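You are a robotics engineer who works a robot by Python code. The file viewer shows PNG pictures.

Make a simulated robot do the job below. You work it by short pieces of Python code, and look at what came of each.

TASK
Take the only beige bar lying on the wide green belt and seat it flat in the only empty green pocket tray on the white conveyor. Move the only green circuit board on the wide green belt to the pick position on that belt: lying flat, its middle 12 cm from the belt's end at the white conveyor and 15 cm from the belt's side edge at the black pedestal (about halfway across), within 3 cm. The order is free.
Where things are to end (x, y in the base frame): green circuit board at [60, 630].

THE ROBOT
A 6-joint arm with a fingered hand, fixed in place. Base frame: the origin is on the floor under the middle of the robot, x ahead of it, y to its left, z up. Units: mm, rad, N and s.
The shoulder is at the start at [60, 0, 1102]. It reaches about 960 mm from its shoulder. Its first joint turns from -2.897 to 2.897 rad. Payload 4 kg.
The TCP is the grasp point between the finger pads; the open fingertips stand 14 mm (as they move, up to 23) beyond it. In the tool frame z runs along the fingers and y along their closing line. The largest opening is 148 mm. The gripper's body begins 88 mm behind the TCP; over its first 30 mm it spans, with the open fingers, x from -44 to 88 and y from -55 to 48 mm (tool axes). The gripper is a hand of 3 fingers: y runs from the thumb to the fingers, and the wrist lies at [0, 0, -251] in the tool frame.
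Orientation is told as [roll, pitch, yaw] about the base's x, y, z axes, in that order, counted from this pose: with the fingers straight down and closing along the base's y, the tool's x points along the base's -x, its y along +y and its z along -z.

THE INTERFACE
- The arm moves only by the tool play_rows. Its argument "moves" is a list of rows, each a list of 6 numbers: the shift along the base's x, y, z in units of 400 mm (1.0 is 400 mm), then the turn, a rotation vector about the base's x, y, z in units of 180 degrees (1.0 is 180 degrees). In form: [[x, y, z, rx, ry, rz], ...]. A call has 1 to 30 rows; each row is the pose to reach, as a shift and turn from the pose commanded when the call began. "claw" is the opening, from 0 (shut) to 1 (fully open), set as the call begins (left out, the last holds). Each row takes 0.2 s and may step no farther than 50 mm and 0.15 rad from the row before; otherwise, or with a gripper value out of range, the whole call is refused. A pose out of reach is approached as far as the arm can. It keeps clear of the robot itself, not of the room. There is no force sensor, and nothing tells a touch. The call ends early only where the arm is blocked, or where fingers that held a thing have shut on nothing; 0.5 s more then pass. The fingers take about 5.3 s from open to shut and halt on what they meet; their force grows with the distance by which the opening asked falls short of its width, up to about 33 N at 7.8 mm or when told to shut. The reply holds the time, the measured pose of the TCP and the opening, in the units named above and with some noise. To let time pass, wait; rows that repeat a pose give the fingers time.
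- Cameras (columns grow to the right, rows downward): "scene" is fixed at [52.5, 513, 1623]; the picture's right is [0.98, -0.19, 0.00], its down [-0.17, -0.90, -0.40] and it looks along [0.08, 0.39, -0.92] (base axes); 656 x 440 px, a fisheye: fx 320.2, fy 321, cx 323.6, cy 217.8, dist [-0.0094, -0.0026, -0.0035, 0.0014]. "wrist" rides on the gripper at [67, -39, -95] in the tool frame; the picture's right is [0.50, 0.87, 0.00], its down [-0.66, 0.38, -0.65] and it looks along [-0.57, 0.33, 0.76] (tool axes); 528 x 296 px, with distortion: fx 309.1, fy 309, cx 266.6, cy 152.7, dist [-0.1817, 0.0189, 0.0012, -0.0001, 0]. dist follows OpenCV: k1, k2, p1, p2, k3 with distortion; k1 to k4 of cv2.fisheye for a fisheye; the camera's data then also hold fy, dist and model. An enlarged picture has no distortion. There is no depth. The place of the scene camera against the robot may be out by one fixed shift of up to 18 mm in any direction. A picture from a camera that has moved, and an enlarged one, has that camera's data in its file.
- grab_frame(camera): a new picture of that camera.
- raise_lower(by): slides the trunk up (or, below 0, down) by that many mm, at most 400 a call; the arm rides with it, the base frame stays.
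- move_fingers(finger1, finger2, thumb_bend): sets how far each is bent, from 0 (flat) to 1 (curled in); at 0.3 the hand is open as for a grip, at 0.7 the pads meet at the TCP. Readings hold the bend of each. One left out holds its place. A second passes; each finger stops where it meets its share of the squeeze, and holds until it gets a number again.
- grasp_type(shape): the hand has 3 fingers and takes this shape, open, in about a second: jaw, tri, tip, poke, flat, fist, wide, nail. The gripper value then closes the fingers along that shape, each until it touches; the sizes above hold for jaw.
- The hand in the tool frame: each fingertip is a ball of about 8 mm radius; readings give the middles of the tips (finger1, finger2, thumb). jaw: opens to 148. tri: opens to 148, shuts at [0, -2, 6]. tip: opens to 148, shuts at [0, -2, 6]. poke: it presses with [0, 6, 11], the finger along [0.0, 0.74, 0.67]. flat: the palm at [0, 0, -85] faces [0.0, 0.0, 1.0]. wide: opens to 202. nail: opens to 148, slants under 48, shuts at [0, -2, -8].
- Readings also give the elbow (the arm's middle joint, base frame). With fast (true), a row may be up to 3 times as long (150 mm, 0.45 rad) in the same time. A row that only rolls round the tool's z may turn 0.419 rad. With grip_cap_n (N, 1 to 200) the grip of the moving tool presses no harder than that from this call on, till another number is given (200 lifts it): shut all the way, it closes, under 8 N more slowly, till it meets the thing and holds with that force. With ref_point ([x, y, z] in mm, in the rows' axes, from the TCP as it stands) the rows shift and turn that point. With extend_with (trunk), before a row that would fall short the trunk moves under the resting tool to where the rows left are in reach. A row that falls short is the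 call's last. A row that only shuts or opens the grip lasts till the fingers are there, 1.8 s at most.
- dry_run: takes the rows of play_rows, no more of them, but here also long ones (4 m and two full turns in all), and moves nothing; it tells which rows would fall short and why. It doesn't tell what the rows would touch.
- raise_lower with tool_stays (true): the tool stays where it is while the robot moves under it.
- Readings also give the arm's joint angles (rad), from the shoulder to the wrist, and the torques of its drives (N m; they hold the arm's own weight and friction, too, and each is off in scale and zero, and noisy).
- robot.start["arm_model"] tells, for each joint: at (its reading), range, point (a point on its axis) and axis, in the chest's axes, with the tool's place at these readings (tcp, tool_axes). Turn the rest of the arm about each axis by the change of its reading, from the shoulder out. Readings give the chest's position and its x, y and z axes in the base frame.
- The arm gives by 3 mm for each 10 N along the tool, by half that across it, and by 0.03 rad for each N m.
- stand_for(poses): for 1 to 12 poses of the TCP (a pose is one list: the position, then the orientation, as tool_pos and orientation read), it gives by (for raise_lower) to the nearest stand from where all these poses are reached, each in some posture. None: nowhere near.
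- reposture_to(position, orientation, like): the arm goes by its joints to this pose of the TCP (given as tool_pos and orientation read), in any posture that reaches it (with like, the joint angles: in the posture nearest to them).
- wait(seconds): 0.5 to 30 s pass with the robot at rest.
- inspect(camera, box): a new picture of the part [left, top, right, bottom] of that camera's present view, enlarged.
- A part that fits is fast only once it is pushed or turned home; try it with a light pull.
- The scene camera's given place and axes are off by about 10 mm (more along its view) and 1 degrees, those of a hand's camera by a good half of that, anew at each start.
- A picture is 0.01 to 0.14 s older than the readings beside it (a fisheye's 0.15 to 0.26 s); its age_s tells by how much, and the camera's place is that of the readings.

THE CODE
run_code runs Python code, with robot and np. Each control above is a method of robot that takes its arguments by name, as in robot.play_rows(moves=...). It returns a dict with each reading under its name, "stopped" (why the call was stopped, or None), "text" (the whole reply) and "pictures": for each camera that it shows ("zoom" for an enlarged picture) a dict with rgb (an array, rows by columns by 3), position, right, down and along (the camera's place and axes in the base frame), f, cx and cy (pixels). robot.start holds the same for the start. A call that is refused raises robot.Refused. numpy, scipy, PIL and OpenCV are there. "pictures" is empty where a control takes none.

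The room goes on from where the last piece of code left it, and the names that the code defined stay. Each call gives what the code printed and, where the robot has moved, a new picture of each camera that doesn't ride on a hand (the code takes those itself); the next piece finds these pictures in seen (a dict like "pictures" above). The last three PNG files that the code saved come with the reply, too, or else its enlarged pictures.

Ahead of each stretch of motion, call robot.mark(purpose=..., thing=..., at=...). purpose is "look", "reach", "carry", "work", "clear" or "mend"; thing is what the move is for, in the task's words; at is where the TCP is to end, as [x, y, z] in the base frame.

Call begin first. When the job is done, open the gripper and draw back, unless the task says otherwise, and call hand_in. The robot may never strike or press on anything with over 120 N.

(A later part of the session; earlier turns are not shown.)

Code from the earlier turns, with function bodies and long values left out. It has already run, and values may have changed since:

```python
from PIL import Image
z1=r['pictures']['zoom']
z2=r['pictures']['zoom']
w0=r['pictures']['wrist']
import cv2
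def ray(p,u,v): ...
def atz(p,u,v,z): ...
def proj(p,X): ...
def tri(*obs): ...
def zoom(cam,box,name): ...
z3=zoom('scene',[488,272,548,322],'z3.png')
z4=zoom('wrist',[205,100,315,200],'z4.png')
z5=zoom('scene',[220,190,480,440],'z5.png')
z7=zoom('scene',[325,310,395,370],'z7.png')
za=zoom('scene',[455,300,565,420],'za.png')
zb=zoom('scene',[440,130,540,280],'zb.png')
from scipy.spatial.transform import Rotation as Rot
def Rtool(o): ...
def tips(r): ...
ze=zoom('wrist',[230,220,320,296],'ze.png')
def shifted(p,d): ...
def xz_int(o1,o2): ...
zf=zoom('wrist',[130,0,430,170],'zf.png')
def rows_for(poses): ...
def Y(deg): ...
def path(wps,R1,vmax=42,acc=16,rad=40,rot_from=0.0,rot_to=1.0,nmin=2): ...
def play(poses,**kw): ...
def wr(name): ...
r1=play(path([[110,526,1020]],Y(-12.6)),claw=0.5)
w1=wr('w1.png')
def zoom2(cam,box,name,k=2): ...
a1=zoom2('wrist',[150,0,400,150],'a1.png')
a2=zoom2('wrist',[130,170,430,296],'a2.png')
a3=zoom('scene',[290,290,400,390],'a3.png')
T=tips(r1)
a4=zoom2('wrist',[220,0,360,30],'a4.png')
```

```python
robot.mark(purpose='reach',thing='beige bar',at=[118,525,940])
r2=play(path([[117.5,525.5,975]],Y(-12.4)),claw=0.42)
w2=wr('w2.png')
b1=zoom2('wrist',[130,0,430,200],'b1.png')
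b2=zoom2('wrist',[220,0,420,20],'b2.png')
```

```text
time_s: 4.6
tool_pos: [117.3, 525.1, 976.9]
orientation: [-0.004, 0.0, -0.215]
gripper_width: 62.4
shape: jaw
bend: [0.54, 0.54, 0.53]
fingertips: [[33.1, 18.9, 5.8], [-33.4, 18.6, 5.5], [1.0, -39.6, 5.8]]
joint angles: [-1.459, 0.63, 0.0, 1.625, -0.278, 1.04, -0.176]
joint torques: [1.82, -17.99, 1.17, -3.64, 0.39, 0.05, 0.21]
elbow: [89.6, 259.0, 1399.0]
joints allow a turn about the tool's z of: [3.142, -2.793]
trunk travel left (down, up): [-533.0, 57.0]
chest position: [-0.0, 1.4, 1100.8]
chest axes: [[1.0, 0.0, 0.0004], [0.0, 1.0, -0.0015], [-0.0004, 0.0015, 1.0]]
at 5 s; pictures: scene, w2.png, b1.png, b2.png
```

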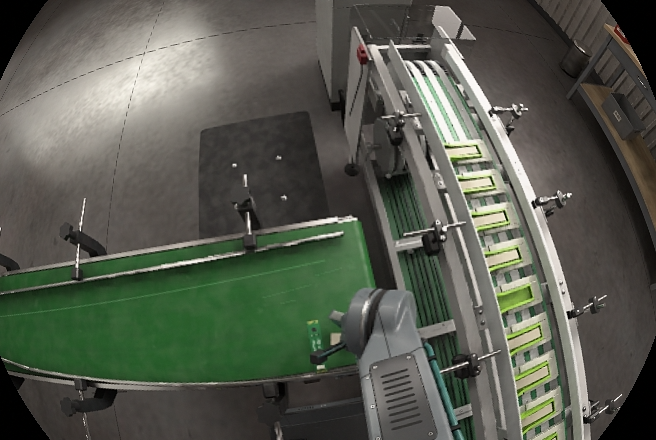

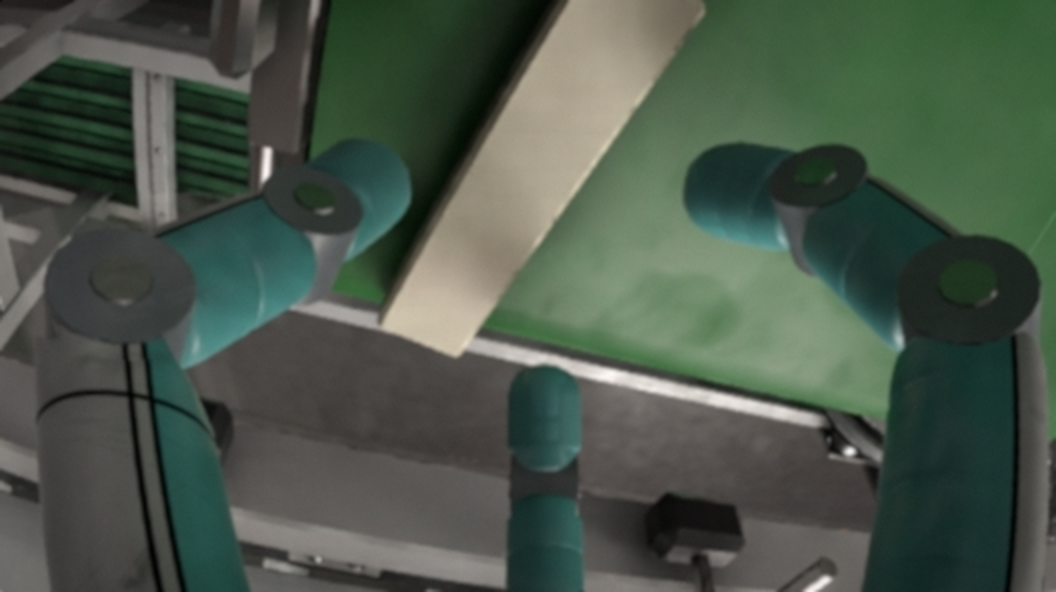

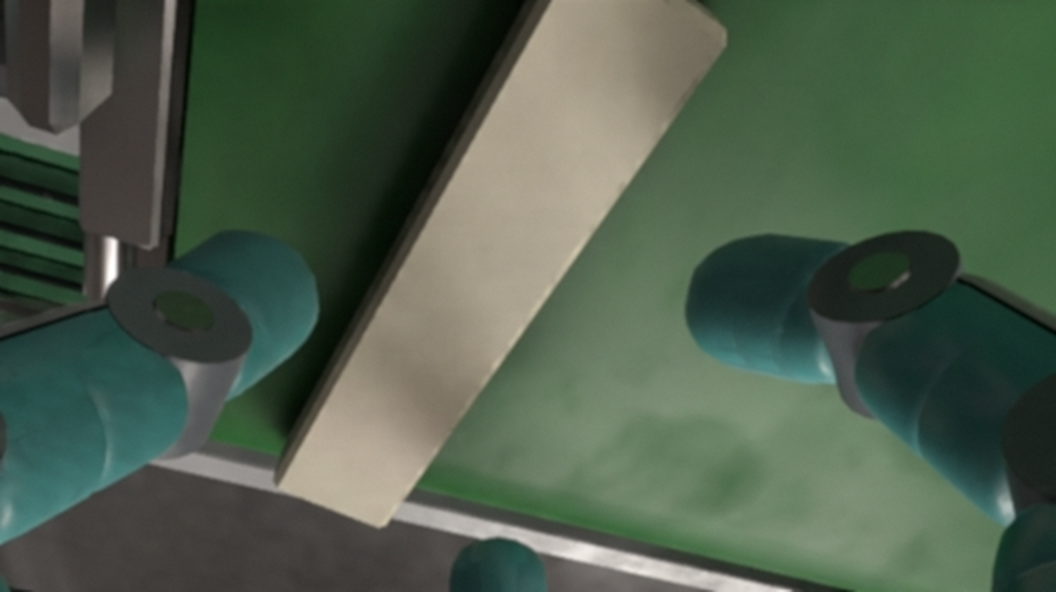

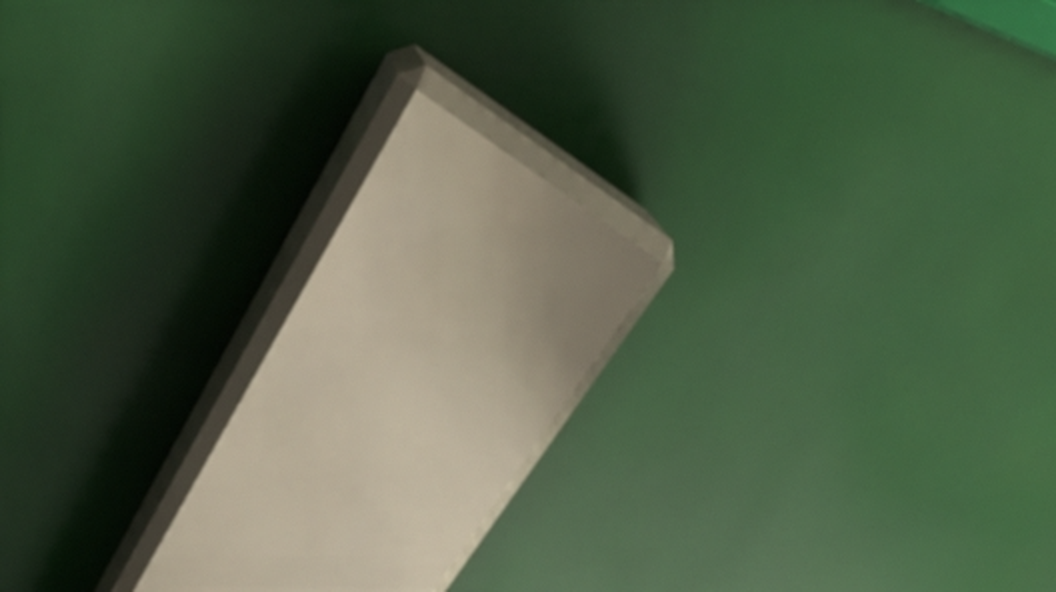

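```python
print(tri((a1,371,548),(b1,386,527)),tri((a1,250,499),(b1,277,487)),tri((a4,790,146),(b2,674,268)))
for z in [925,930,935,940,945]:
    A=[atz(a4,790,146,z),atz(a1,371,548,z),atz(a1,250,499,z)]
    B=[atz(b2,674,268,z),atz(b1,386,527,z),atz(b1,277,487,z)]
    print(z,A,B,np.linalg.norm(A[0]-A[1]).round(1),np.linalg.norm(B[0]-B[1]).round(1))
def projN(p,X):
    X=np.array(X,float)-np.array(p['position']); c=np.stack([X@p['right'],X@p['down'],X@p['along']],-1)
    x=c[...,0]/c[...,2]; y=c[...,1]/c[...,2]; m=p.get('model'); r2=x*x+y*y
    if m=='radial':
        k1,k2,p1,p2,k3=p['dist']; g=1+k1*r2+k2*r2**2
        x,y=x*g+2*p1*x*y+p2*(r2+2*x*x), y*g+p1*(r2+2*y*y)+2*p2*x*y
    elif m=='fisheye':
        k=p['dist']; r=np.sqrt(r2); th=np.arctan(r); g=th*(1+k[0]*th**2+k[1]*th**4+k[2]*th**6+k[3]*th**8)/np.maximum(r,1e-9); x,y=x*g,y*g
    return np.stack([p['cx']+p['f']*x,p['cy']+p.get('fy',p['f'])*y],-1)
def ortho(p,z,x0,x1,y0,y1,res=4):
    xs=np.arange(x0,x1,1/res); ys=np.arange(y1,y0,-1/res); X,Yy=np.meshgrid(xs,ys)
    uv=projN(p,np.stack([X,Yy,np.full_like(X,z)],-1)).astype(np.float32)
    return cv2.remap(np.ascontiguousarray(p['rgb']),uv[...,0],uv[...,1],cv2.INTER_CUBIC)
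for z in range(905,940,3):
    o1=ortho(a1,z,125,168,540,580)[...,:].astype(np.float32).mean(2); o2=ortho(b1,z,115,178,530,590).astype(np.float32).mean(2)
    hp=lambda o: cv2.GaussianBlur(o,(0,0),2)-cv2.GaussianBlur(o,(0,0),14)
    o1=hp(ortho(a1,z,115,178,530,590).astype(np.float32).mean(2))[40:-40,40:-40]
    m=cv2.matchTemplate(hp(o2),o1,cv2.TM_CCOEFF_NORMED); _,mx,_,loc=cv2.minMaxLoc(m)
    print(z,round(mx,3),(np.array(loc)-40)/4, round(float(m[40,40]),3))
print('frame corner',tri((a1,130,226),(b1,158,248)),'rod end',tri((a1,47,93),(b1,58,132)))
T=tips(r2)
for t in T: print(t,proj(b1,t),proj(w2,t)*2)
b3=zoom2('wrist',[180,130,250,190],'b3.png')
b4=zoom2('wrist',[150,60,220,130],'b4.png')
b5=zoom2('wrist',[330,60,400,130],'b5.png')
```

```text
(array([161.3, 517.4, 955. ]), [0.6, 0.6]) (array([158.3, 494.6, 953.6]), [0.8, 0.8]) (array([ 59.1, 536.4, 965. ]), [0.2, 0.2])
925 [array([ 65. , 545.9, 925. ]), array([184.9, 519.8, 925. ]), array([180. , 492.5, 925. ])] [array([ 65.5, 549.6, 925. ]), array([191.7, 522.2, 925. ]), array([186.4, 494. , 925. ])] 122.7 129.2
930 [array([ 64.2, 544.7, 930. ]), array([181. , 519.3, 930. ]), array([176.2, 492.8, 930. ])] [array([ 64.7, 548. , 930. ]), array([186.6, 521.5, 930. ]), array([181.5, 494.2, 930. ])] 119.5 124.8
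935 [array([ 63.5, 543.5, 935. ]), array([177.1, 518.8, 935. ]), array([172.4, 493. , 935. ])] [array([ 63.9, 546.3, 935. ]), array([181.5, 520.8, 935. ]), array([176.6, 494.5, 935. ])] 116.3 120.3
940 [array([ 62.7, 542.3, 940. ]), array([173.2, 518.3, 940. ]), array([168.6, 493.2, 940. ])] [array([ 63.2, 544.7, 940. ]), array([176.4, 520.1, 940. ]), array([171.7, 494.7, 940. ])] 113.1 115.9
945 [array([ 61.9, 541.1, 945. ]), array([169.3, 517.8, 945. ]), array([164.8, 493.4, 945. ])] [array([ 62.4, 543. , 945. ]), array([171.4, 519.4, 945. ]), array([166.8, 495. , 945. ])] 109.8 111.5
905 0.894 [ 5.2 -4. ] -0.186
908 0.871 [ 4.8 -4. ] -0.03
911 0.884 [ 4.5 -4.2] 0.172
914 0.907 [ 4. -4.] 0.251
917 0.926 [ 3.8 -3.8] 0.177
920 0.911 [ 2.8 -3.8] 0.195
923 0.899 [ 2.  -3.5] 0.301
926 0.897 [ 1.8 -3. ] 0.398
929 0.863 [ 1.  -2.8] 0.491
932 0.589 [ 0.5 -2.5] 0.385
935 0.256 [ 7.5 10. ] 0.145
938 0.215 [-0.8 -1.2] 0.182
frame corner (array([120.2, 466.8, 942.1]), [0.8, 0.8]) rod end (array([ 98. , 456.8, 956.3]), [0.6, 0.6])
[ 89.  550.6 971. ] [723.9 311.2] [710.4 196.3]
[153.9 536.1 971.3] [483.  585.1] [533.  399.6]
[107.9 486.6 971.3] [241.6 302.3] [355.3 189.9]
at 5 s; pictures: b3.png, b4.png, b5.png
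```

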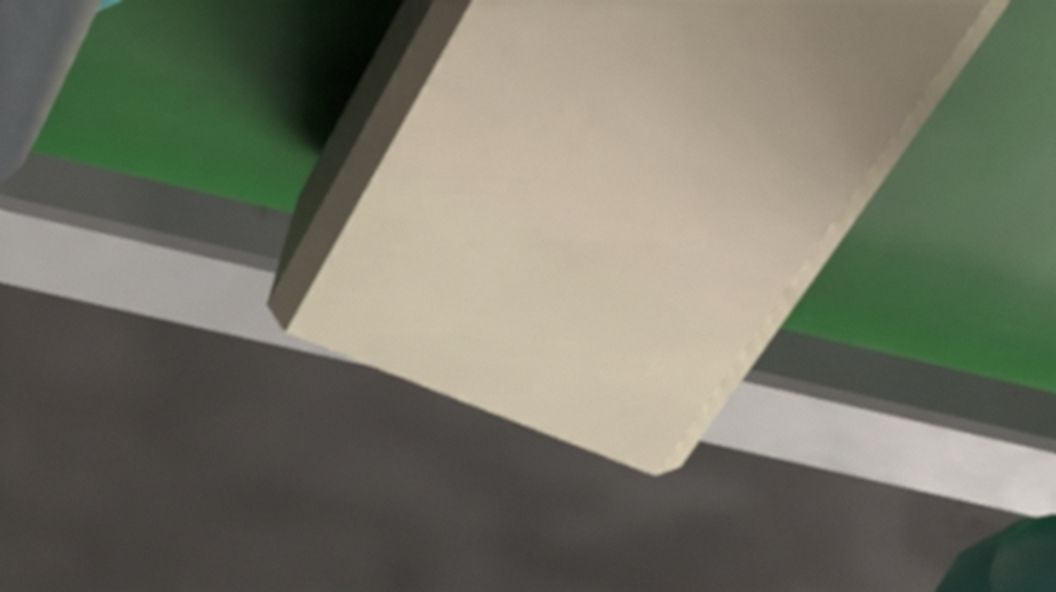

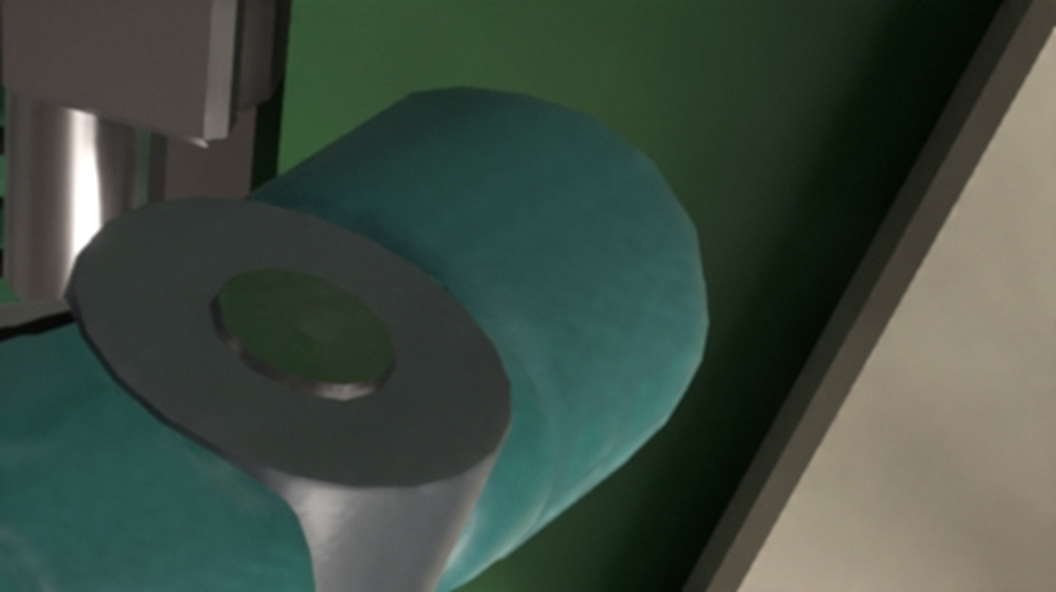

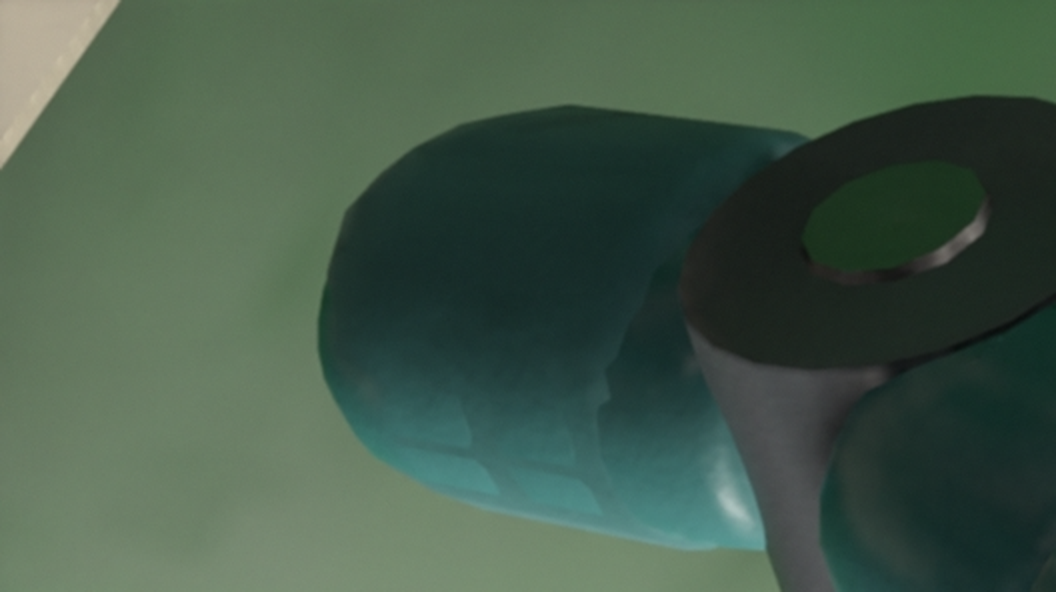

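```python
from scipy.optimize import least_squares
def Rc(p): return np.stack([p['right'],p['down'],p['along']],1)
def avgpose(ps):
    return np.mean([p['position'] for p in ps],0), Rot.from_matrix([Rc(p) for p in ps]).mean().as_matrix(), len(ps)
more=[robot.grab_frame(camera='wrist') for i in range(12)]
print(more[0].keys())
mp=[m['pictures']['wrist'] for m in more]
with np.printoptions(precision=4):
    for p in [w1,a1,a2,a4,w2,b1,b2,b3]+mp[:4]: print(p['position'],p['along'])
```

```text
dict_keys(['stopped', 'text', 'taken', 'pictures'])
[  35.9  500.7 1115.2] [ 0.6215  0.1955 -0.7587]
[  35.9  500.7 1115.2] [ 0.6215  0.1955 -0.7587]
[  35.9  500.7 1115.2] [ 0.6215  0.1955 -0.7587]
[  35.9  500.7 1115.2] [ 0.6215  0.1955 -0.7587]
[  43.1  501.4 1071.1] [ 0.6216  0.1942 -0.7588]
[  43.1  501.4 1071.1] [ 0.6216  0.1942 -0.7588]
[  43.1  501.4 1071.1] [ 0.6216  0.1942 -0.7588]
[  43.1  501.4 1071.1] [ 0.6216  0.1942 -0.7588]
[  43.1  501.4 1071.1] [ 0.6216  0.1942 -0.7588]
[  43.1  501.4 1071.1] [ 0.6216  0.1942 -0.7588]
[  43.1  501.4 1071.1] [ 0.6216  0.1942 -0.7588]
[  43.1  501.4 1071.1] [ 0.6216  0.1942 -0.7588]
at 5 s; pictures: none, as the robot has not moved
```

```python
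def norm_xy(p,u,v):
    o,d=ray(p,u,v); c=np.linalg.solve(Rc(p),d); return c/np.linalg.norm(c)
def isscene(p): return abs(p['position'][2]-1623)<0.5
H=lambda u,v:((u-.5)/2,(v-.5)/2)
PTS={
'trayA':[(z3,406,213),(z4,241,240)],'trayB':[(z3,465,346),(z4,167,211)],
't4':[(zb,243,94),(w0,*H(862,503))],'t3':[(zb,299,215),(w0,*H(795,478))],'t2':[(zb,364,350),(w0,*H(716,447))],'t1':[(zb,436,497),(w0,*H(617,410))],
'bolt1':[(z2,62,384),(zf,280,162),(a2,201,350)],'bolt2':[(z2,79,427),(zf,250,146),(a2,136,339)],
'bolt3':[(zb,61,226),(a2,983,477)],'bolt4':[(zb,72,257),(a2,935,470)],
'cl1':[(zb,61,404),(a2,815,494)],'cl2':[(zb,82,461),(a2,718,481),(w0,*H(901,273))],'post':[(zb,88,431),(a2,763,550)],
'cl3':[(za,89,212),(zf,223,40)],'cl4':[(za,113,278),(zf,158,3)],
'bar_LF':[(z7,82,246),(a4,790,146),(b2,674,268)],
'bar_RF':[(z7,514,264),(a1,369,548),(b3,656,475)],
'bar_RN':[(z7,518,362),(a1,255,505),(b3,286,330)],
'bar_LN':[(z7,81,348),(b2,418,91)],
'frame':[(z7,386,520),(a1,130,226),(b4,228,139)],
'rodend':[(z7,305,595),(a1,47,93),(b1,58,132)],
}
KNOWN=[(za,78,152,tips(robot.start)[0],2.5),(za,348,96,tips(robot.start)[1],2.5),(a3,130,410,np.array([35.9,500.7,1115.2])-10*a1['along'],5),
 (a2,492,193,tips(r1)[1],1.0),(ze,246,97,tips(robot.start)[1],1.0),(b1,498,586,tips(r2)[1],1.0),
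 (b4,490,300,tips(r2)[2],1.0),(b5,540,315,tips(r2)[0],1.0),(a1,128,365,tips(r1)[2],1.5),(a1,918,368,tips(r1)[0],1.5)]
def BA(PTS,KNOWN,verbose=True):
    names=list(PTS); X0=np.array([tri(*PTS[n])[0] for n in names])
    key=lambda p: tuple(np.round(p['position'],1))
    views=sorted({key(o[0]) for n in names for o in PTS[n] if not isscene(o[0])}|{key(k[0]) for k in KNOWN if not isscene(k[0])})
    obs=[(i,o[0],norm_xy(*o[:3])) for i,n in enumerate(names) for o in PTS[n]]
    kn=[(k[0],norm_xy(*k[:3]),k[3],k[4]) for k in KNOWN]
    nv=len(views)
    def cam(p,x):
        c=x[:6] if isscene(p) else x[6:12]+x[12+6*views.index(key(p)):18+6*views.index(key(p))]
        R=Rc(p); return p['position']+R@c[:3], R@Rot.from_rotvec(c[3:]/1000).as_matrix()
    def res(x):
        X=x[12+6*nv:].reshape(-1,3); out=[]; cache={}
        def C(p):
            k=key(p)
            if k not in cache: cache[k]=cam(p,x)
            return cache[k]
        for i,p,d in obs:
            o,R=C(p); c=np.linalg.solve(R,X[i]-o); c/=np.linalg.norm(c)
            out+=list((c-d)/(0.0008+1.2/p['f']))
        for p,d,Xk,s in kn:
            o,R=C(p); c=np.linalg.solve(R,Xk-o); L=np.linalg.norm(c); out+=list((c-d*L)/s)
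        out+=list(x[:6]/np.array([11,11,14,11,11,11]))+list(x[6:12]/np.array([3,3,4.5,6.5,6.5,6.5]))
        out+=list((x[12:12+6*nv].reshape(-1,6)/np.array([.35,.35,.35,1.2,1.2,1.2])).ravel())
        return np.array(out)
    s=least_squares(res,np.r_[np.zeros(12+6*nv),X0.ravel()],loss='soft_l1',f_scale=2)
    cov=np.linalg.inv(s.jac.T@s.jac); sd=np.sqrt(np.diag(cov))
    X=s.x[12+6*nv:].reshape(-1,3); SX=sd[12+6*nv:].reshape(-1,3)
    if verbose:
        print('cost',s.cost,'scene',s.x[:6],sd[:6],'wrist',s.x[6:12],sd[6:12]); print(s.x[12:12+6*nv].reshape(-1,6))
        r=s.fun[:3*len(obs)].reshape(-1,3)
        for i,n in enumerate(names): print(n,X[i],SX[i],np.array([np.linalg.norm(r[j]) for j,o in enumerate(obs) if o[0]==i]))
        print(s.fun[3*len(obs):3*len(obs)+3*len(kn)].reshape(-1,3))
    return s.x[:6],s.x[6:12],dict(zip(names,X))
cs,cw,PX=BA(PTS,KNOWN)
def fix(p):
    c=cs if isscene(p) else cw; R=Rc(p); q=dict(p); q['position']=p['position']+R@c[:3]
    R2=R@Rot.from_rotvec(c[3:]/1000).as_matrix(); q['right'],q['down'],q['along']=R2.T; return q
```

```text
cost 14.025645471946158 scene [ -1.5   9.   11.3  -4.2 -11.9  -3.5] [4.  4.1 3.1 6.1 5.8 4.5] wrist [-2.5 -0.1  3.7 -3.6 -0.3 -2.5] [0.9 0.9 1.4 4.9 4.9 3.3]
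[[ 0.3  0.4 -0.1 -0.9  0.8 -0. ]
 [-0.2 -0.3  0.1  0.4 -0.2 -0.1]
 [-0.2 -0.1 -0.   0.4 -0.6  0.1]]
trayA [574.3 531.8 922.2] [4.3 2.2 4.8] [0.3 0.3]
trayB [569.2 489.3 927.4] [4.6 2.  5.2] [0.1 0.1]
t4 [575.8 948.5 925.8] [6.1 6.  6.9] [0.2 0.3]
t3 [577.9 846.7 921.1] [5.6 4.8 6.4] [0.1 0.1]
t2 [576.3 740.6 922.2] [5.3 3.8 6.1] [0.1 0.2]
t1 [580.3 638.1 918. ] [5.5 3.1 6.4] [0.1 0.1]
bolt1 [419.7 504.3 900.8] [2.1 1.5 2.3] [0.  0.8 0.5]
bolt2 [420.4 478.2 900. ] [2.  1.5 2.2] [0.1 0.2 0.1]
bolt3 [425.3 881.6 896.9] [3.7 3.5 3.8] [0. 0.]
bolt4 [425.1 854.8 897.3] [3.6 3.3 3.7] [0.6 0.4]
cl1 [353.1 729.9 954.5] [2.6 2.  2.5] [0.3 0.2]
cl2 [353.2 690.8 955.1] [2.2 1.6 2.1] [0.4 0.2 0.4]
post [352.7 702.9 977.1] [2.5 1.7 2.2] [0.3 0.2]
cl3 [349.3 417.  959.2] [2.4 1.3 6.6] [0.3 0.2]
cl4 [351.  379.  956.7] [3.  1.4 8.5] [0.7 0.4]
bar_LF [ 64.9 539.  947.7] [1.1 1.1 3.4] [1.  1.1 0.8]
bar_RF [171.4 515.8 946.2] [1.6 0.6 1.7] [0.4 1.5 0.7]
bar_RN [167.3 493.6 945.7] [1.6 0.6 1.8] [0.5 1.1 0.4]
bar_LN [ 60.2 516.6 947.4] [1.2 1.1 6.5] [0.4 0.1]
frame [127.4 464.1 933.4] [1.5 0.8 2.3] [0.3 1.1 0.5]
rodend [103.  454.3 950.9] [1.4 0.9 2.5] [1.2 0.6 0.5]
[[ 0.1  0.5 -0.2]
 [ 0.5  0.4 -0.6]
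 [ 0.8  0.1  0. ]
 [ 0.1  0.1 -0. ]
 [-0.5 -0.1  0.1]
 [ 0.   0.3 -0. ]
 [ 1.  -0.7  0.1]
 [-0.8  0.2  0.3]
 [ 0.2 -0.1  0.1]
 [ 0.4  0.3 -0.1]]
at 5 s; pictures: none, as the robot has not moved
```

```python
def vert(p,top_uv,ztop,bot_uv):
    X=atz(p,*top_uv,ztop); zs=np.arange(ztop-40,ztop+5,0.1)
    e=np.linalg.norm(projN(p,np.array([[X[0],X[1],z] for z in zs]))-bot_uv,axis=1); return X,round(zs[e.argmin()],1),e.min().round(1)
print(vert(fix(b3),(268,303),945,(300,192)))
for z in [945.5,946.5]:
    C=[atz(fix(b2),418,91,z),atz(fix(b2),661,262,z),atz(fix(b3),656,475,z),atz(fix(b3),286,330,z)]
    print(C,np.mean(C,0),[np.linalg.norm(C[i]-C[i-1]).round(1) for i in range(4)],np.degrees(np.arctan2(*(C[2]+C[3]-C[0]-C[1])[[1,0]])))
q=fix(z3)
for n,uv in dict(outF=(406,213),outN=(465,346),inF=(403,234),inN=(448,328),kinkF=(160,279),kinkN=(195,380),endF=(100,287),endN=(140,402)).items(): print(n,atz(q,*uv,922))
print(vert(q,(403,234),922,(380,240)))
print('belt',atz(fix(z1),580,376,925),atz(fix(z1),0,494,933),atz(fix(z5),322,76,925),atz(fix(z5),100,108,933))
print('board',[atz(fix(z1),*uv,935) for uv in [(105,154),(172,148),(224,470),(152,483)]])
c1=zoom('scene',[495,315,555,400],'c1.png')
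c2=zoom('scene',[510,275,545,310],'c2.png')
c3=zoom('scene',[515,315,550,350],'c3.png')
```

```text
(array([166.6, 492.5, 945. ]), np.float64(935.4), np.float64(0.9))
[array([ 60.5, 517.2, 945.5]), array([ 65.3, 539. , 945.5]), array([172.7, 516.1, 945.5]), array([167.8, 493.8, 945.5])] [116.6 516.5 945.5] [np.float64(109.8), np.float64(22.4), np.float64(109.9), np.float64(22.8)] -12.176926170980588
[array([ 60.4, 517. , 946.5]), array([ 65.1, 538.7, 946.5]), array([171.7, 515.9, 946.5]), array([166.8, 493.9, 946.5])] [116.  516.4 946.5] [np.float64(108.9), np.float64(22.2), np.float64(109.0), np.float64(22.6)] -12.176926170980584
outF [574.9 531.7 922. ]
outN [573.2 489.2 922. ]
inF [570.7 525.6 922. ]
inN [570.6 495.4 922. ]
kinkF [486.5 526.5 922. ]
kinkN [483.8 495.1 922. ]
endF [466.3 527.7 922. ]
endN [463.7 492.  922. ]
(array([570.7, 525.6, 922. ]), np.float64(910.9), np.float64(0.6))
belt [178.8 467.9 925. ] [-35.  468.6 933. ] [181.  778.2 925. ] [-86.2 783.3 933. ]
board [array([ 20. , 575.1, 935. ]), array([ 45.5, 572.6, 935. ]), array([ 44.6, 461.9, 935. ]), array([ 18.8, 462.5, 935. ])]
at 5 s; pictures: c1.png, c2.png, c3.png
```

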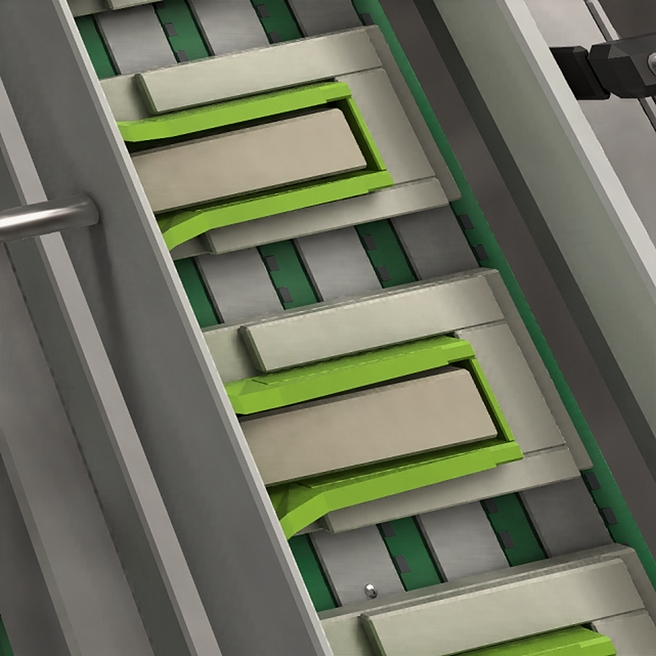

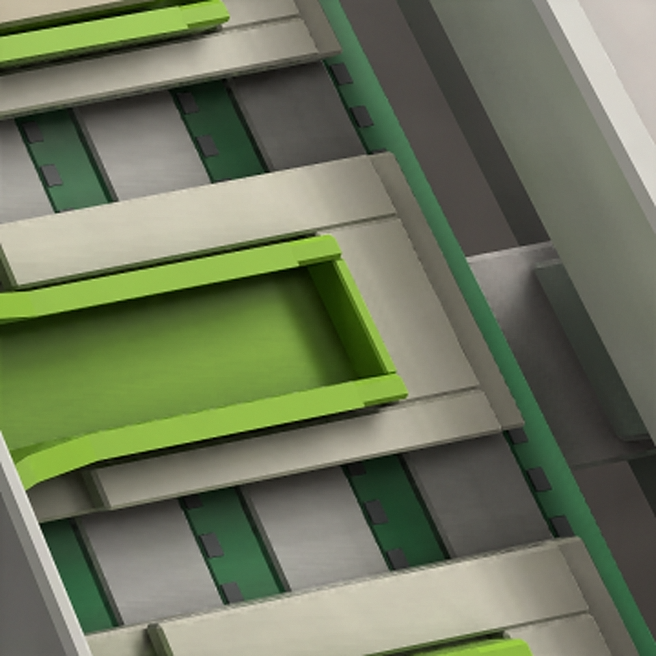

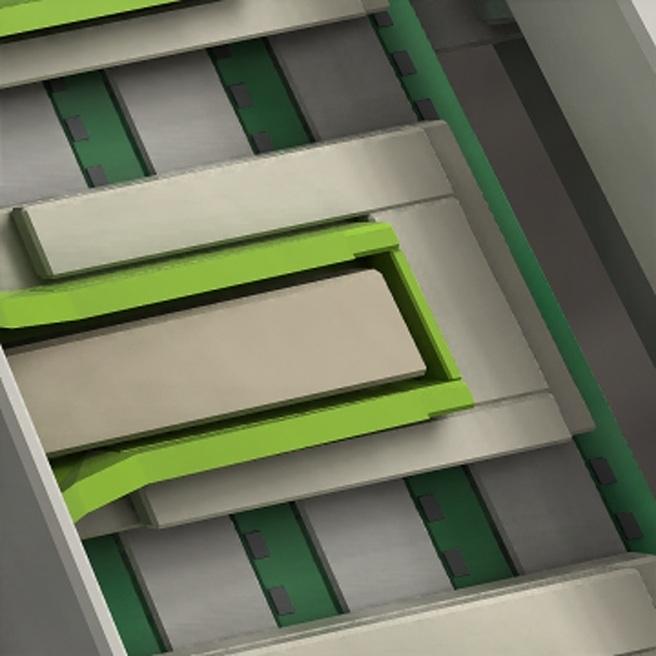

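```python
robot.mark(purpose='reach',thing='beige bar',at=[118,523,948])
r3=play(path([[117.7,523.7,947]],Y(-12.3),acc=10))
w3=wr('w3.png')
d1=zoom2('wrist',[130,0,430,240],'d1.png')
d2=zoom2('wrist',[200,170,290,230],'d2.png')
d3=zoom2('wrist',[290,0,410,40],'d3.png')
```

```text
time_s: 5.7
tool_pos: [119.1, 523.2, 954.2]
orientation: [0.002, 0.0, -0.216]
gripper_width: 63.2
shape: jaw
bend: [0.54, 0.54, 0.53]
fingertips: [[33.7, 18.3, 5.0], [-33.0, 18.6, 4.3], [1.0, -39.6, 5.8]]
joint angles: [-1.459, 0.658, 0.0, 1.656, -0.255, 0.963, -0.152]
joint torques: [2.01, -10.78, 1.2, -0.6, 0.23, 0.08, 0.12]
elbow: [87.3, 268.8, 1389.2]
joints allow a turn about the tool's z of: [3.142, -2.793]
trunk travel left (down, up): [-533.0, 57.0]
chest position: [-0.6, 1.3, 1100.7]
chest axes: [[1.0, 0.0, 0.0006], [0.0, 1.0, -0.0007], [-0.0006, 0.0007, 1.0]]
at 6 s; pictures: scene, d1.png, d2.png, d3.png
```

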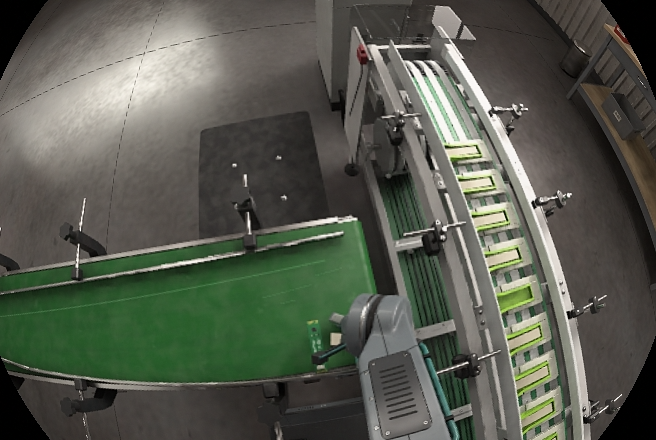

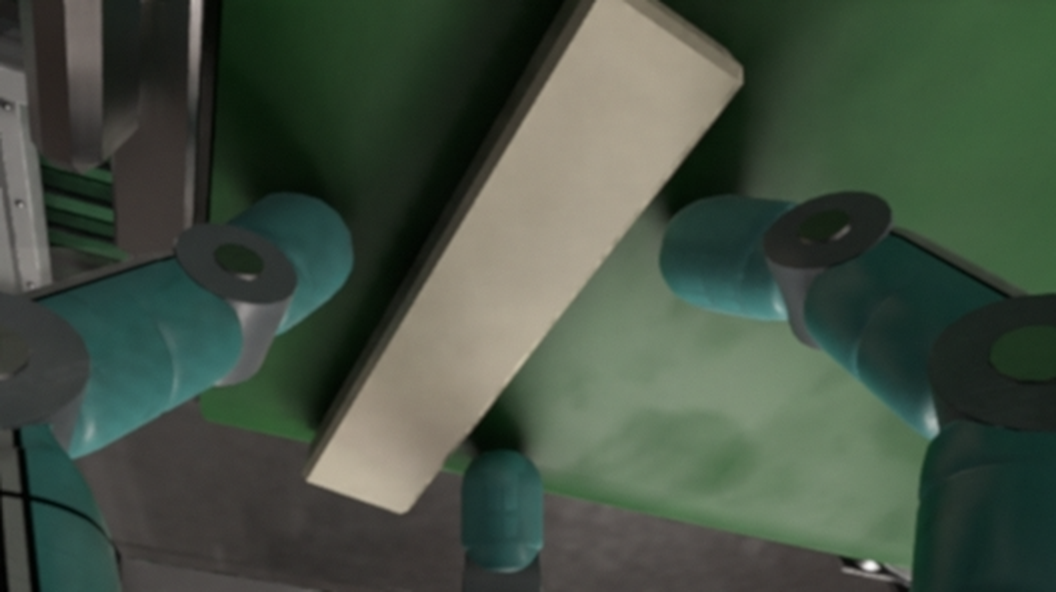

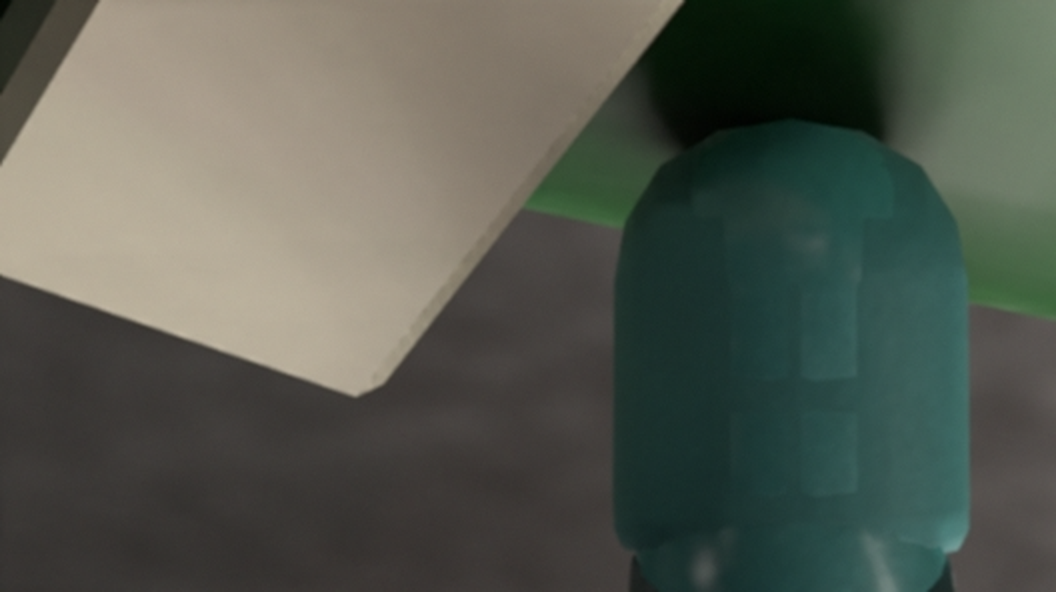

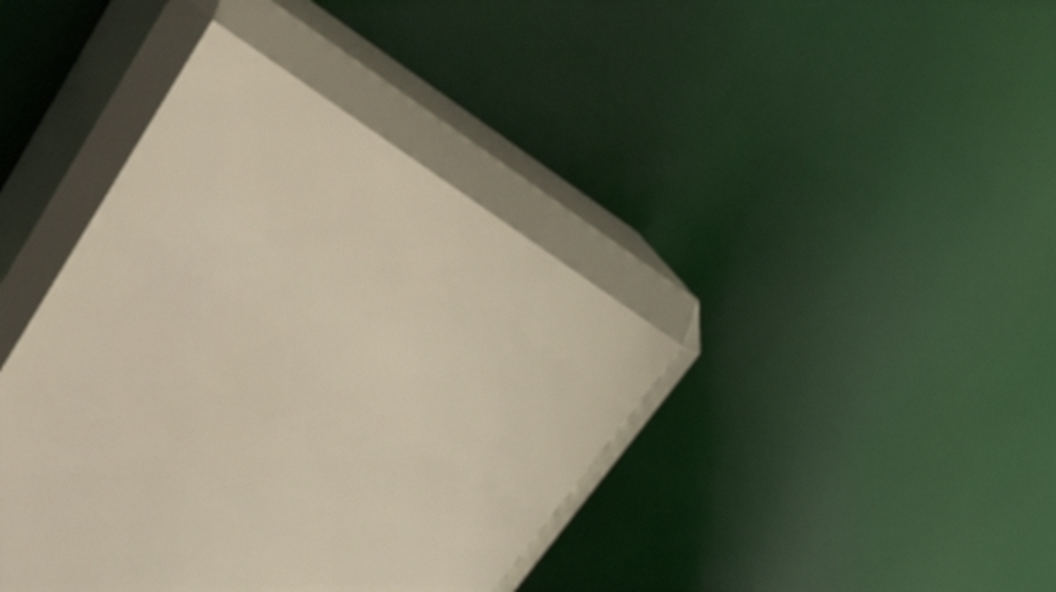

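```python
PTS['bar_LF']=[(z7,83,249),(a4,777,138),(b2,661,262),(d3,682,344)]
PTS['bar_RF'].append((d2,357,397)); PTS['bar_RN'].append((d1,309,484)); PTS['bar_LN'].append((d3,213,20)); PTS['rodend'].append((d1,88,170))
cs,cw,PX=BA(PTS,KNOWN)
for z in [949,951,953]:
    C=[atz(fix(d3),213,20,z),atz(fix(d3),682,344,z),atz(fix(d2),357,397,z),atz(fix(d1),309,484,z)]
    print(C,np.mean(C,0),[np.linalg.norm(C[i]-C[i-1]).round(1) for i in range(4)],np.degrees(np.arctan2(*(C[2]+C[3]-C[0]-C[1])[[1,0]])))
print(w3['position'],tips(r3))
```

```text
cost 20.200082811136106 scene [ -2.2  10.1  11.8  -2.9 -11.6  -4.2] [4.  4.1 3.1 6.1 5.8 4.4] wrist [-3.  -0.3  3.8 -3.8  2.1 -1.5] [0.8 0.8 1.4 4.6 4.8 3.2]
[[ 0.4  0.6 -0.1 -1.1  1.  -0. ]
 [-0.3 -0.4  0.3  0.8 -0.4  0.2]
 [ 0.  -0.  -0.2 -0.2  0.1 -0.3]
 [-0.2 -0.1 -0.   0.4 -0.6  0. ]]
trayA [573.6 532.2 922.3] [4.3 2.2 4.7] [0.3 0.2]
trayB [568.6 489.7 927.4] [4.6 2.  5.2] [0.1 0.1]
t4 [574.5 948.2 926.9] [6.  6.  6.8] [0.1 0.3]
t3 [576.8 846.7 921.9] [5.6 4.8 6.3] [0.1 0.1]
t2 [575.3 740.7 922.8] [5.3 3.8 6. ] [0.1 0.2]
t1 [579.5 638.4 918.3] [5.5 3.1 6.3] [0.1 0.1]
bolt1 [419.3 504.8 900.8] [2.1 1.5 2.2] [0.1 0.7 0.5]
bolt2 [420.1 478.7 900. ] [2.  1.4 2.2] [0.1 0.1 0.1]
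bolt3 [424.2 881.3 898.1] [3.7 3.5 3.6] [0. 0.]
bolt4 [424.  854.5 898.4] [3.6 3.3 3.5] [0.6 0.4]
cl1 [352.3 729.7 955.2] [2.6 2.  2.4] [0.2 0.1]
cl2 [352.5 690.8 955.7] [2.2 1.6 2.1] [0.4 0.2 0.3]
post [351.9 702.7 977.7] [2.4 1.7 2.2] [0.2 0.1]
cl3 [349.2 417.3 958.3] [2.4 1.3 6.5] [0.4 0.3]
cl4 [351.1 379.1 955.4] [3.  1.4 8.4] [0.8 0.5]
bar_LF [ 64.6 537.9 948.4] [1.  0.9 2.4] [1.5 1.3 0.2 0.7]
bar_RF [170.4 515.7 947.6] [1.5 0.6 1.5] [0.9 1.8 0.2 0.7]
bar_RN [166.2 493.9 947.2] [1.5 0.6 1.6] [0.1 0.9 1.2 1.4]
bar_LN [ 60.4 517.  945. ] [1.1 0.9 4.1] [0.5 0.5 0.2]
frame [126.9 464.4 934.3] [1.5 0.8 2.3] [0.3 1.1 0.5]
rodend [102.7 454.7 951.7] [1.3 0.8 2. ] [1.5 0.6 0.5 0.6]
[[ 0.3  0.4 -0.3]
 [ 0.8  0.3 -0.8]
 [ 0.8  0.   0. ]
 [ 0.1  0.1 -0. ]
 [-0.5  0.  -0. ]
 [-0.1  0.  -0. ]
 [ 1.  -0.8  0.1]
 [-0.9  0.1  0.3]
 [ 0.2 -0.1  0.1]
 [ 0.4  0.3 -0.1]]
[array([ 59.9, 516.6, 949. ]), array([ 64.5, 538.3, 949. ]), array([169.6, 515.9, 949. ]), array([165.5, 494.6, 949. ])] [114.9 516.3 949. ] [np.float64(107.9), np.float64(22.2), np.float64(107.4), np.float64(21.7)] -11.890340250080413
[array([ 59.6, 516.2, 951. ]), array([ 64.2, 537.4, 951. ]), array([167. , 515.5, 951. ]), array([163.1, 494.6, 951. ])] [113.5 515.9 951. ] [np.float64(105.7), np.float64(21.7), np.float64(105.2), np.float64(21.2)] -11.890340250080376
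[array([ 59.4, 515.8, 953. ]), array([ 63.8, 536.6, 953. ]), array([164.5, 515.1, 953. ]), array([160.6, 494.7, 953. ])] [112.1 515.5 953. ] [np.float64(103.4), np.float64(21.3), np.float64(103.0), np.float64(20.8)] -11.890340250080426
[  43.1  499.1 1049.1] [[ 90.1 548.3 949.2]
 [155.3 534.3 949.9]
 [109.6 484.7 948.3]]
at 6 s; pictures: none, as the robot has not moved
```

```python
robot.mark(purpose='reach',thing='beige bar',at=[116,523,954])
tgt=(np.array([116,523.7,953.0]),Y(-12.2))
r4=play([tgt]*7,claw=0.0,grip_cap_n=12)
w4=wr('w4.png')
e1=zoom2('wrist',[130,0,430,240],'e1.png')
```

```text
time_s: 7.7
tool_pos: [115.8, 523.0, 954.9]
orientation: [-0.004, 0.0, -0.216]
gripper_width: 32.8
shape: jaw
bend: [0.64, 0.64, 0.61]
fingertips: [[16.1, 12.4, 3.7], [-16.1, 11.7, 4.2], [0.7, -23.9, 6.3]]
joint angles: [-1.463, 0.656, 0.0, 1.656, -0.258, 0.97, -0.15]
joint torques: [1.43, -16.83, 1.14, -3.41, 0.41, 0.07, 0.16]
elbow: [88.4, 269.9, 1389.5]
joints allow a turn about the tool's z of: [3.142, -2.793]
trunk travel left (down, up): [-533.0, 57.0]
chest position: [-0.4, 1.8, 1101.0]
chest axes: [[1.0, 0.0, 0.0004], [0.0, 1.0, -0.0013], [-0.0004, 0.0013, 1.0]]
at 8 s; pictures: scene, w4.png, e1.png
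```

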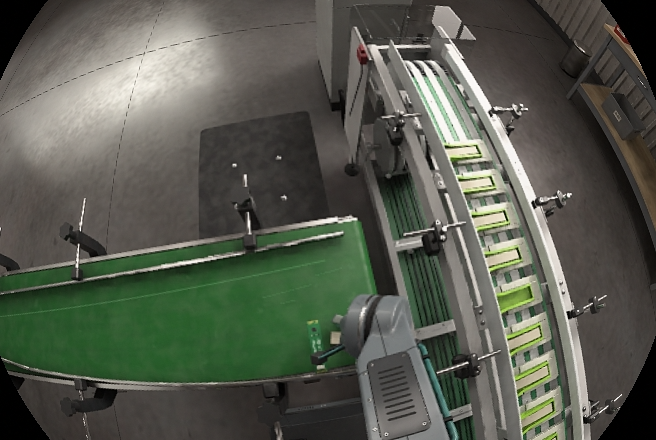

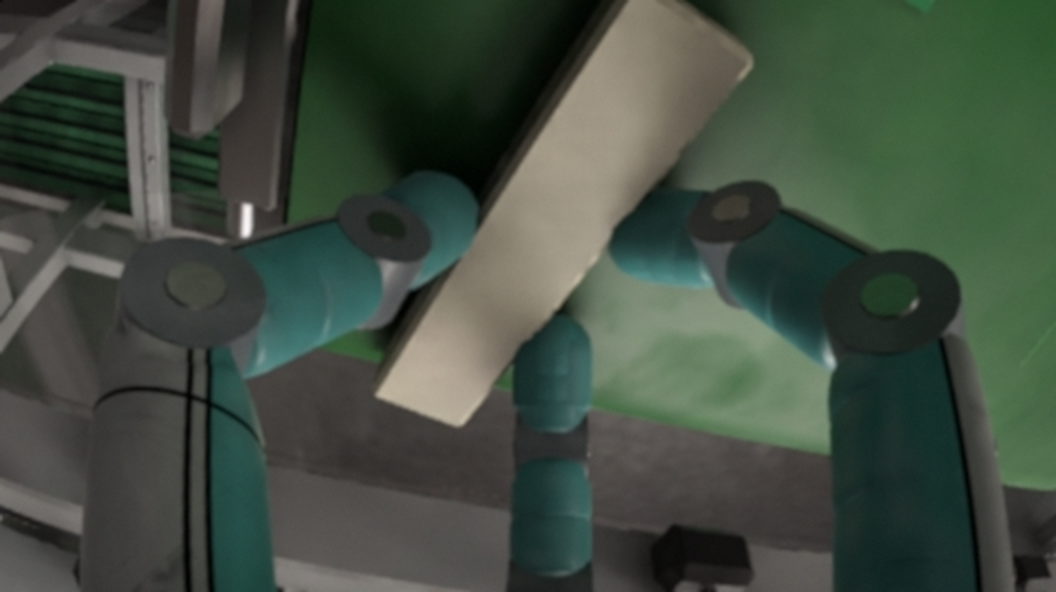

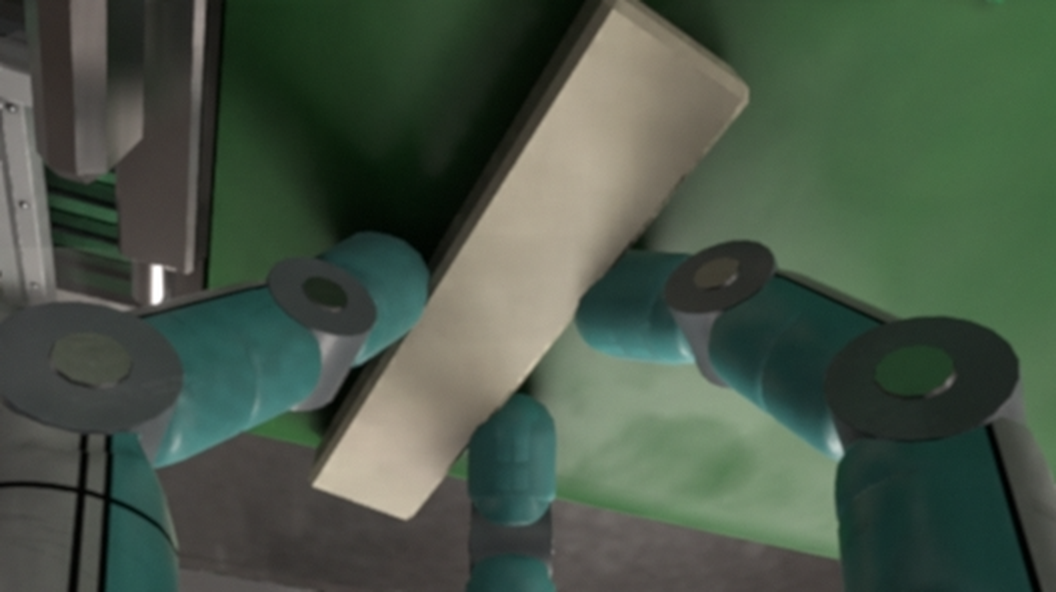

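```python
print(robot.dry_run(moves=rows_for([([116,523,1025],Y(-12)),([470,518,1025],Y(0)),([490,518,1020],Y(0)),([510,518,1005],Y(0)),([515,518,1000],Y(0))]))['text'])
e2=zoom2('wrist',[175,170,265,230],'e2.png')
e3=zoom2('wrist',[290,0,410,40],'e3.png')
robot.mark(purpose='carry',thing='beige bar',at=[513,517,938])
r5=play(path([[116,523.7,980]],Y(-12.2),acc=6))
w5=wr('w5.png')
```

```text
every row is in reach
fingertips at the last pose, as now bent (base frame): [[499.0, 529.0, 997.0], [531.0, 529.0, 997.0], [515.0, 493.0, 995.0]]
time_s: 9.2
tool_pos: [116.8, 523.8, 980.0]
orientation: [-0.004, 0.0, -0.215]
gripper_width: 29.9
shape: jaw
bend: [0.69, 0.69, 0.61]
fingertips: [[8.0, 10.1, 1.6], [-7.7, 11.3, 1.4], [-0.2, -24.6, 5.9]]
joint angles: [-1.461, 0.621, 0.0, 1.628, -0.279, 1.047, -0.176]
joint torques: [1.31, -18.58, 1.17, -4.24, 0.31, 0.19, 0.17]
elbow: [88.0, 256.7, 1400.1]
joints allow a turn about the tool's z of: [3.142, -2.793]
trunk travel left (down, up): [-533.0, 57.0]
chest position: [-0.4, 2.0, 1101.1]
chest axes: [[1.0, 0.0, 0.0004], [0.0, 1.0, -0.0016], [-0.0004, 0.0016, 1.0]]
at 9 s; pictures: scene, e2.png, e3.png, w5.png
```

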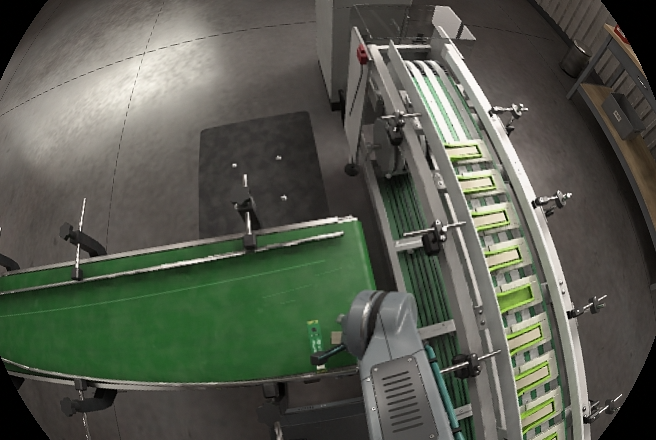

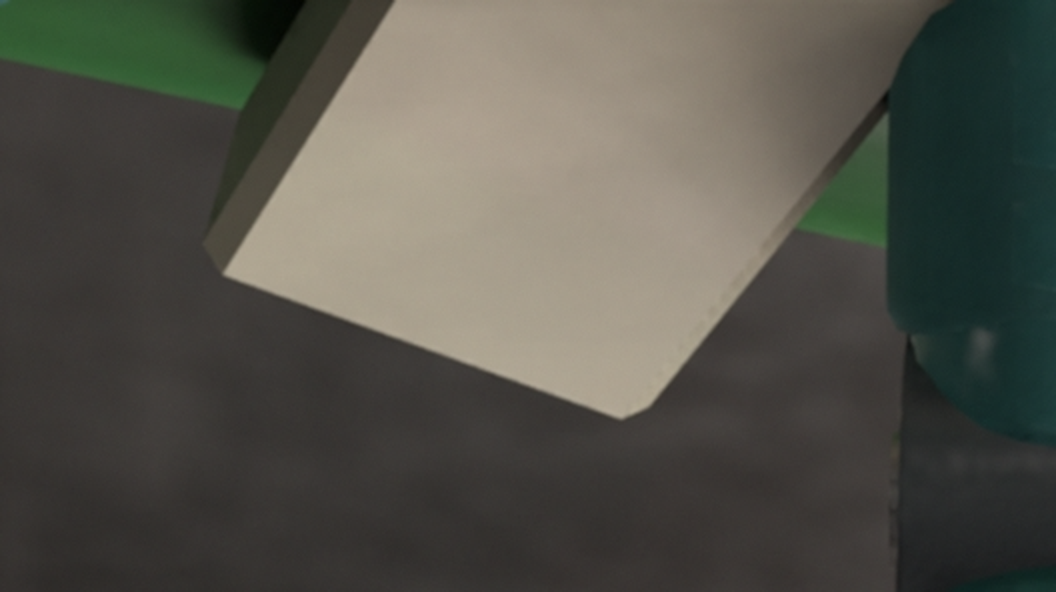

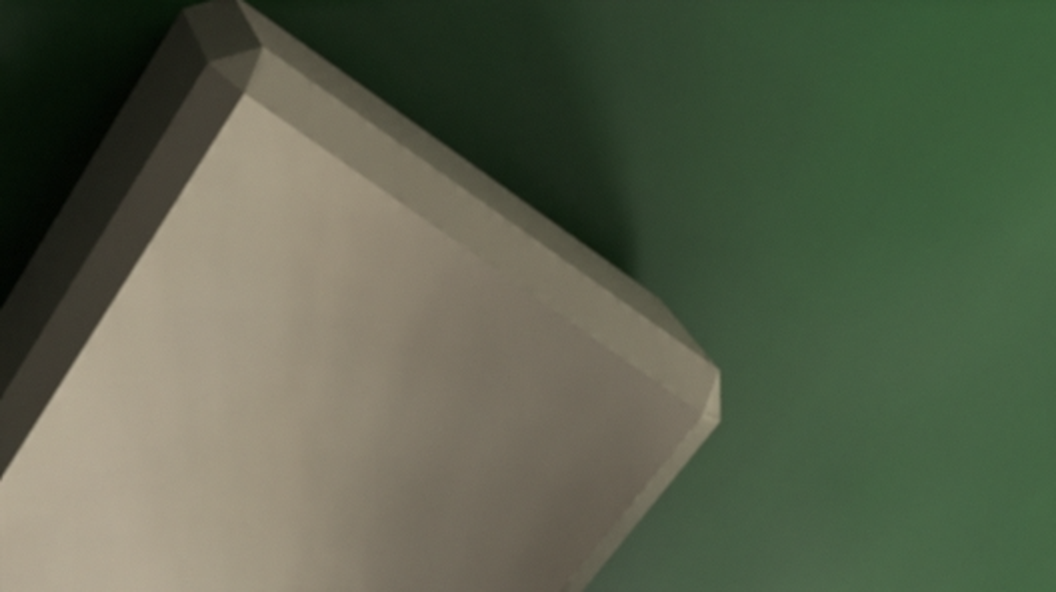

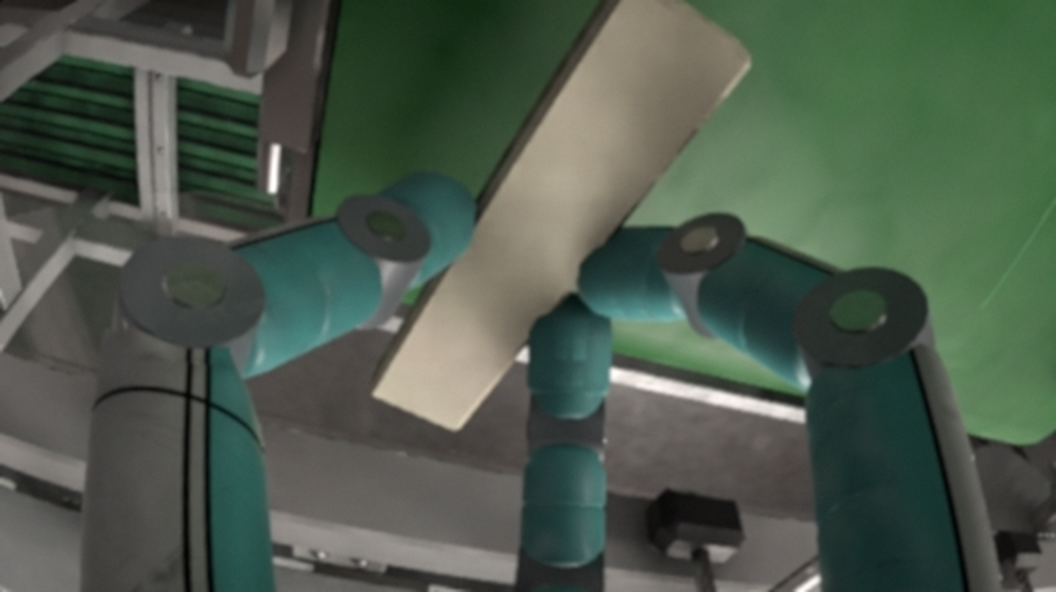

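```python
f2=zoom2('wrist',[175,170,265,230],'f2.png')
f3=zoom2('wrist',[290,0,410,40],'f3.png')
f1=zoom2('wrist',[190,70,360,190],'f1.png')
```

```text
at 9 s; pictures: f2.png, f3.png, f1.png
```

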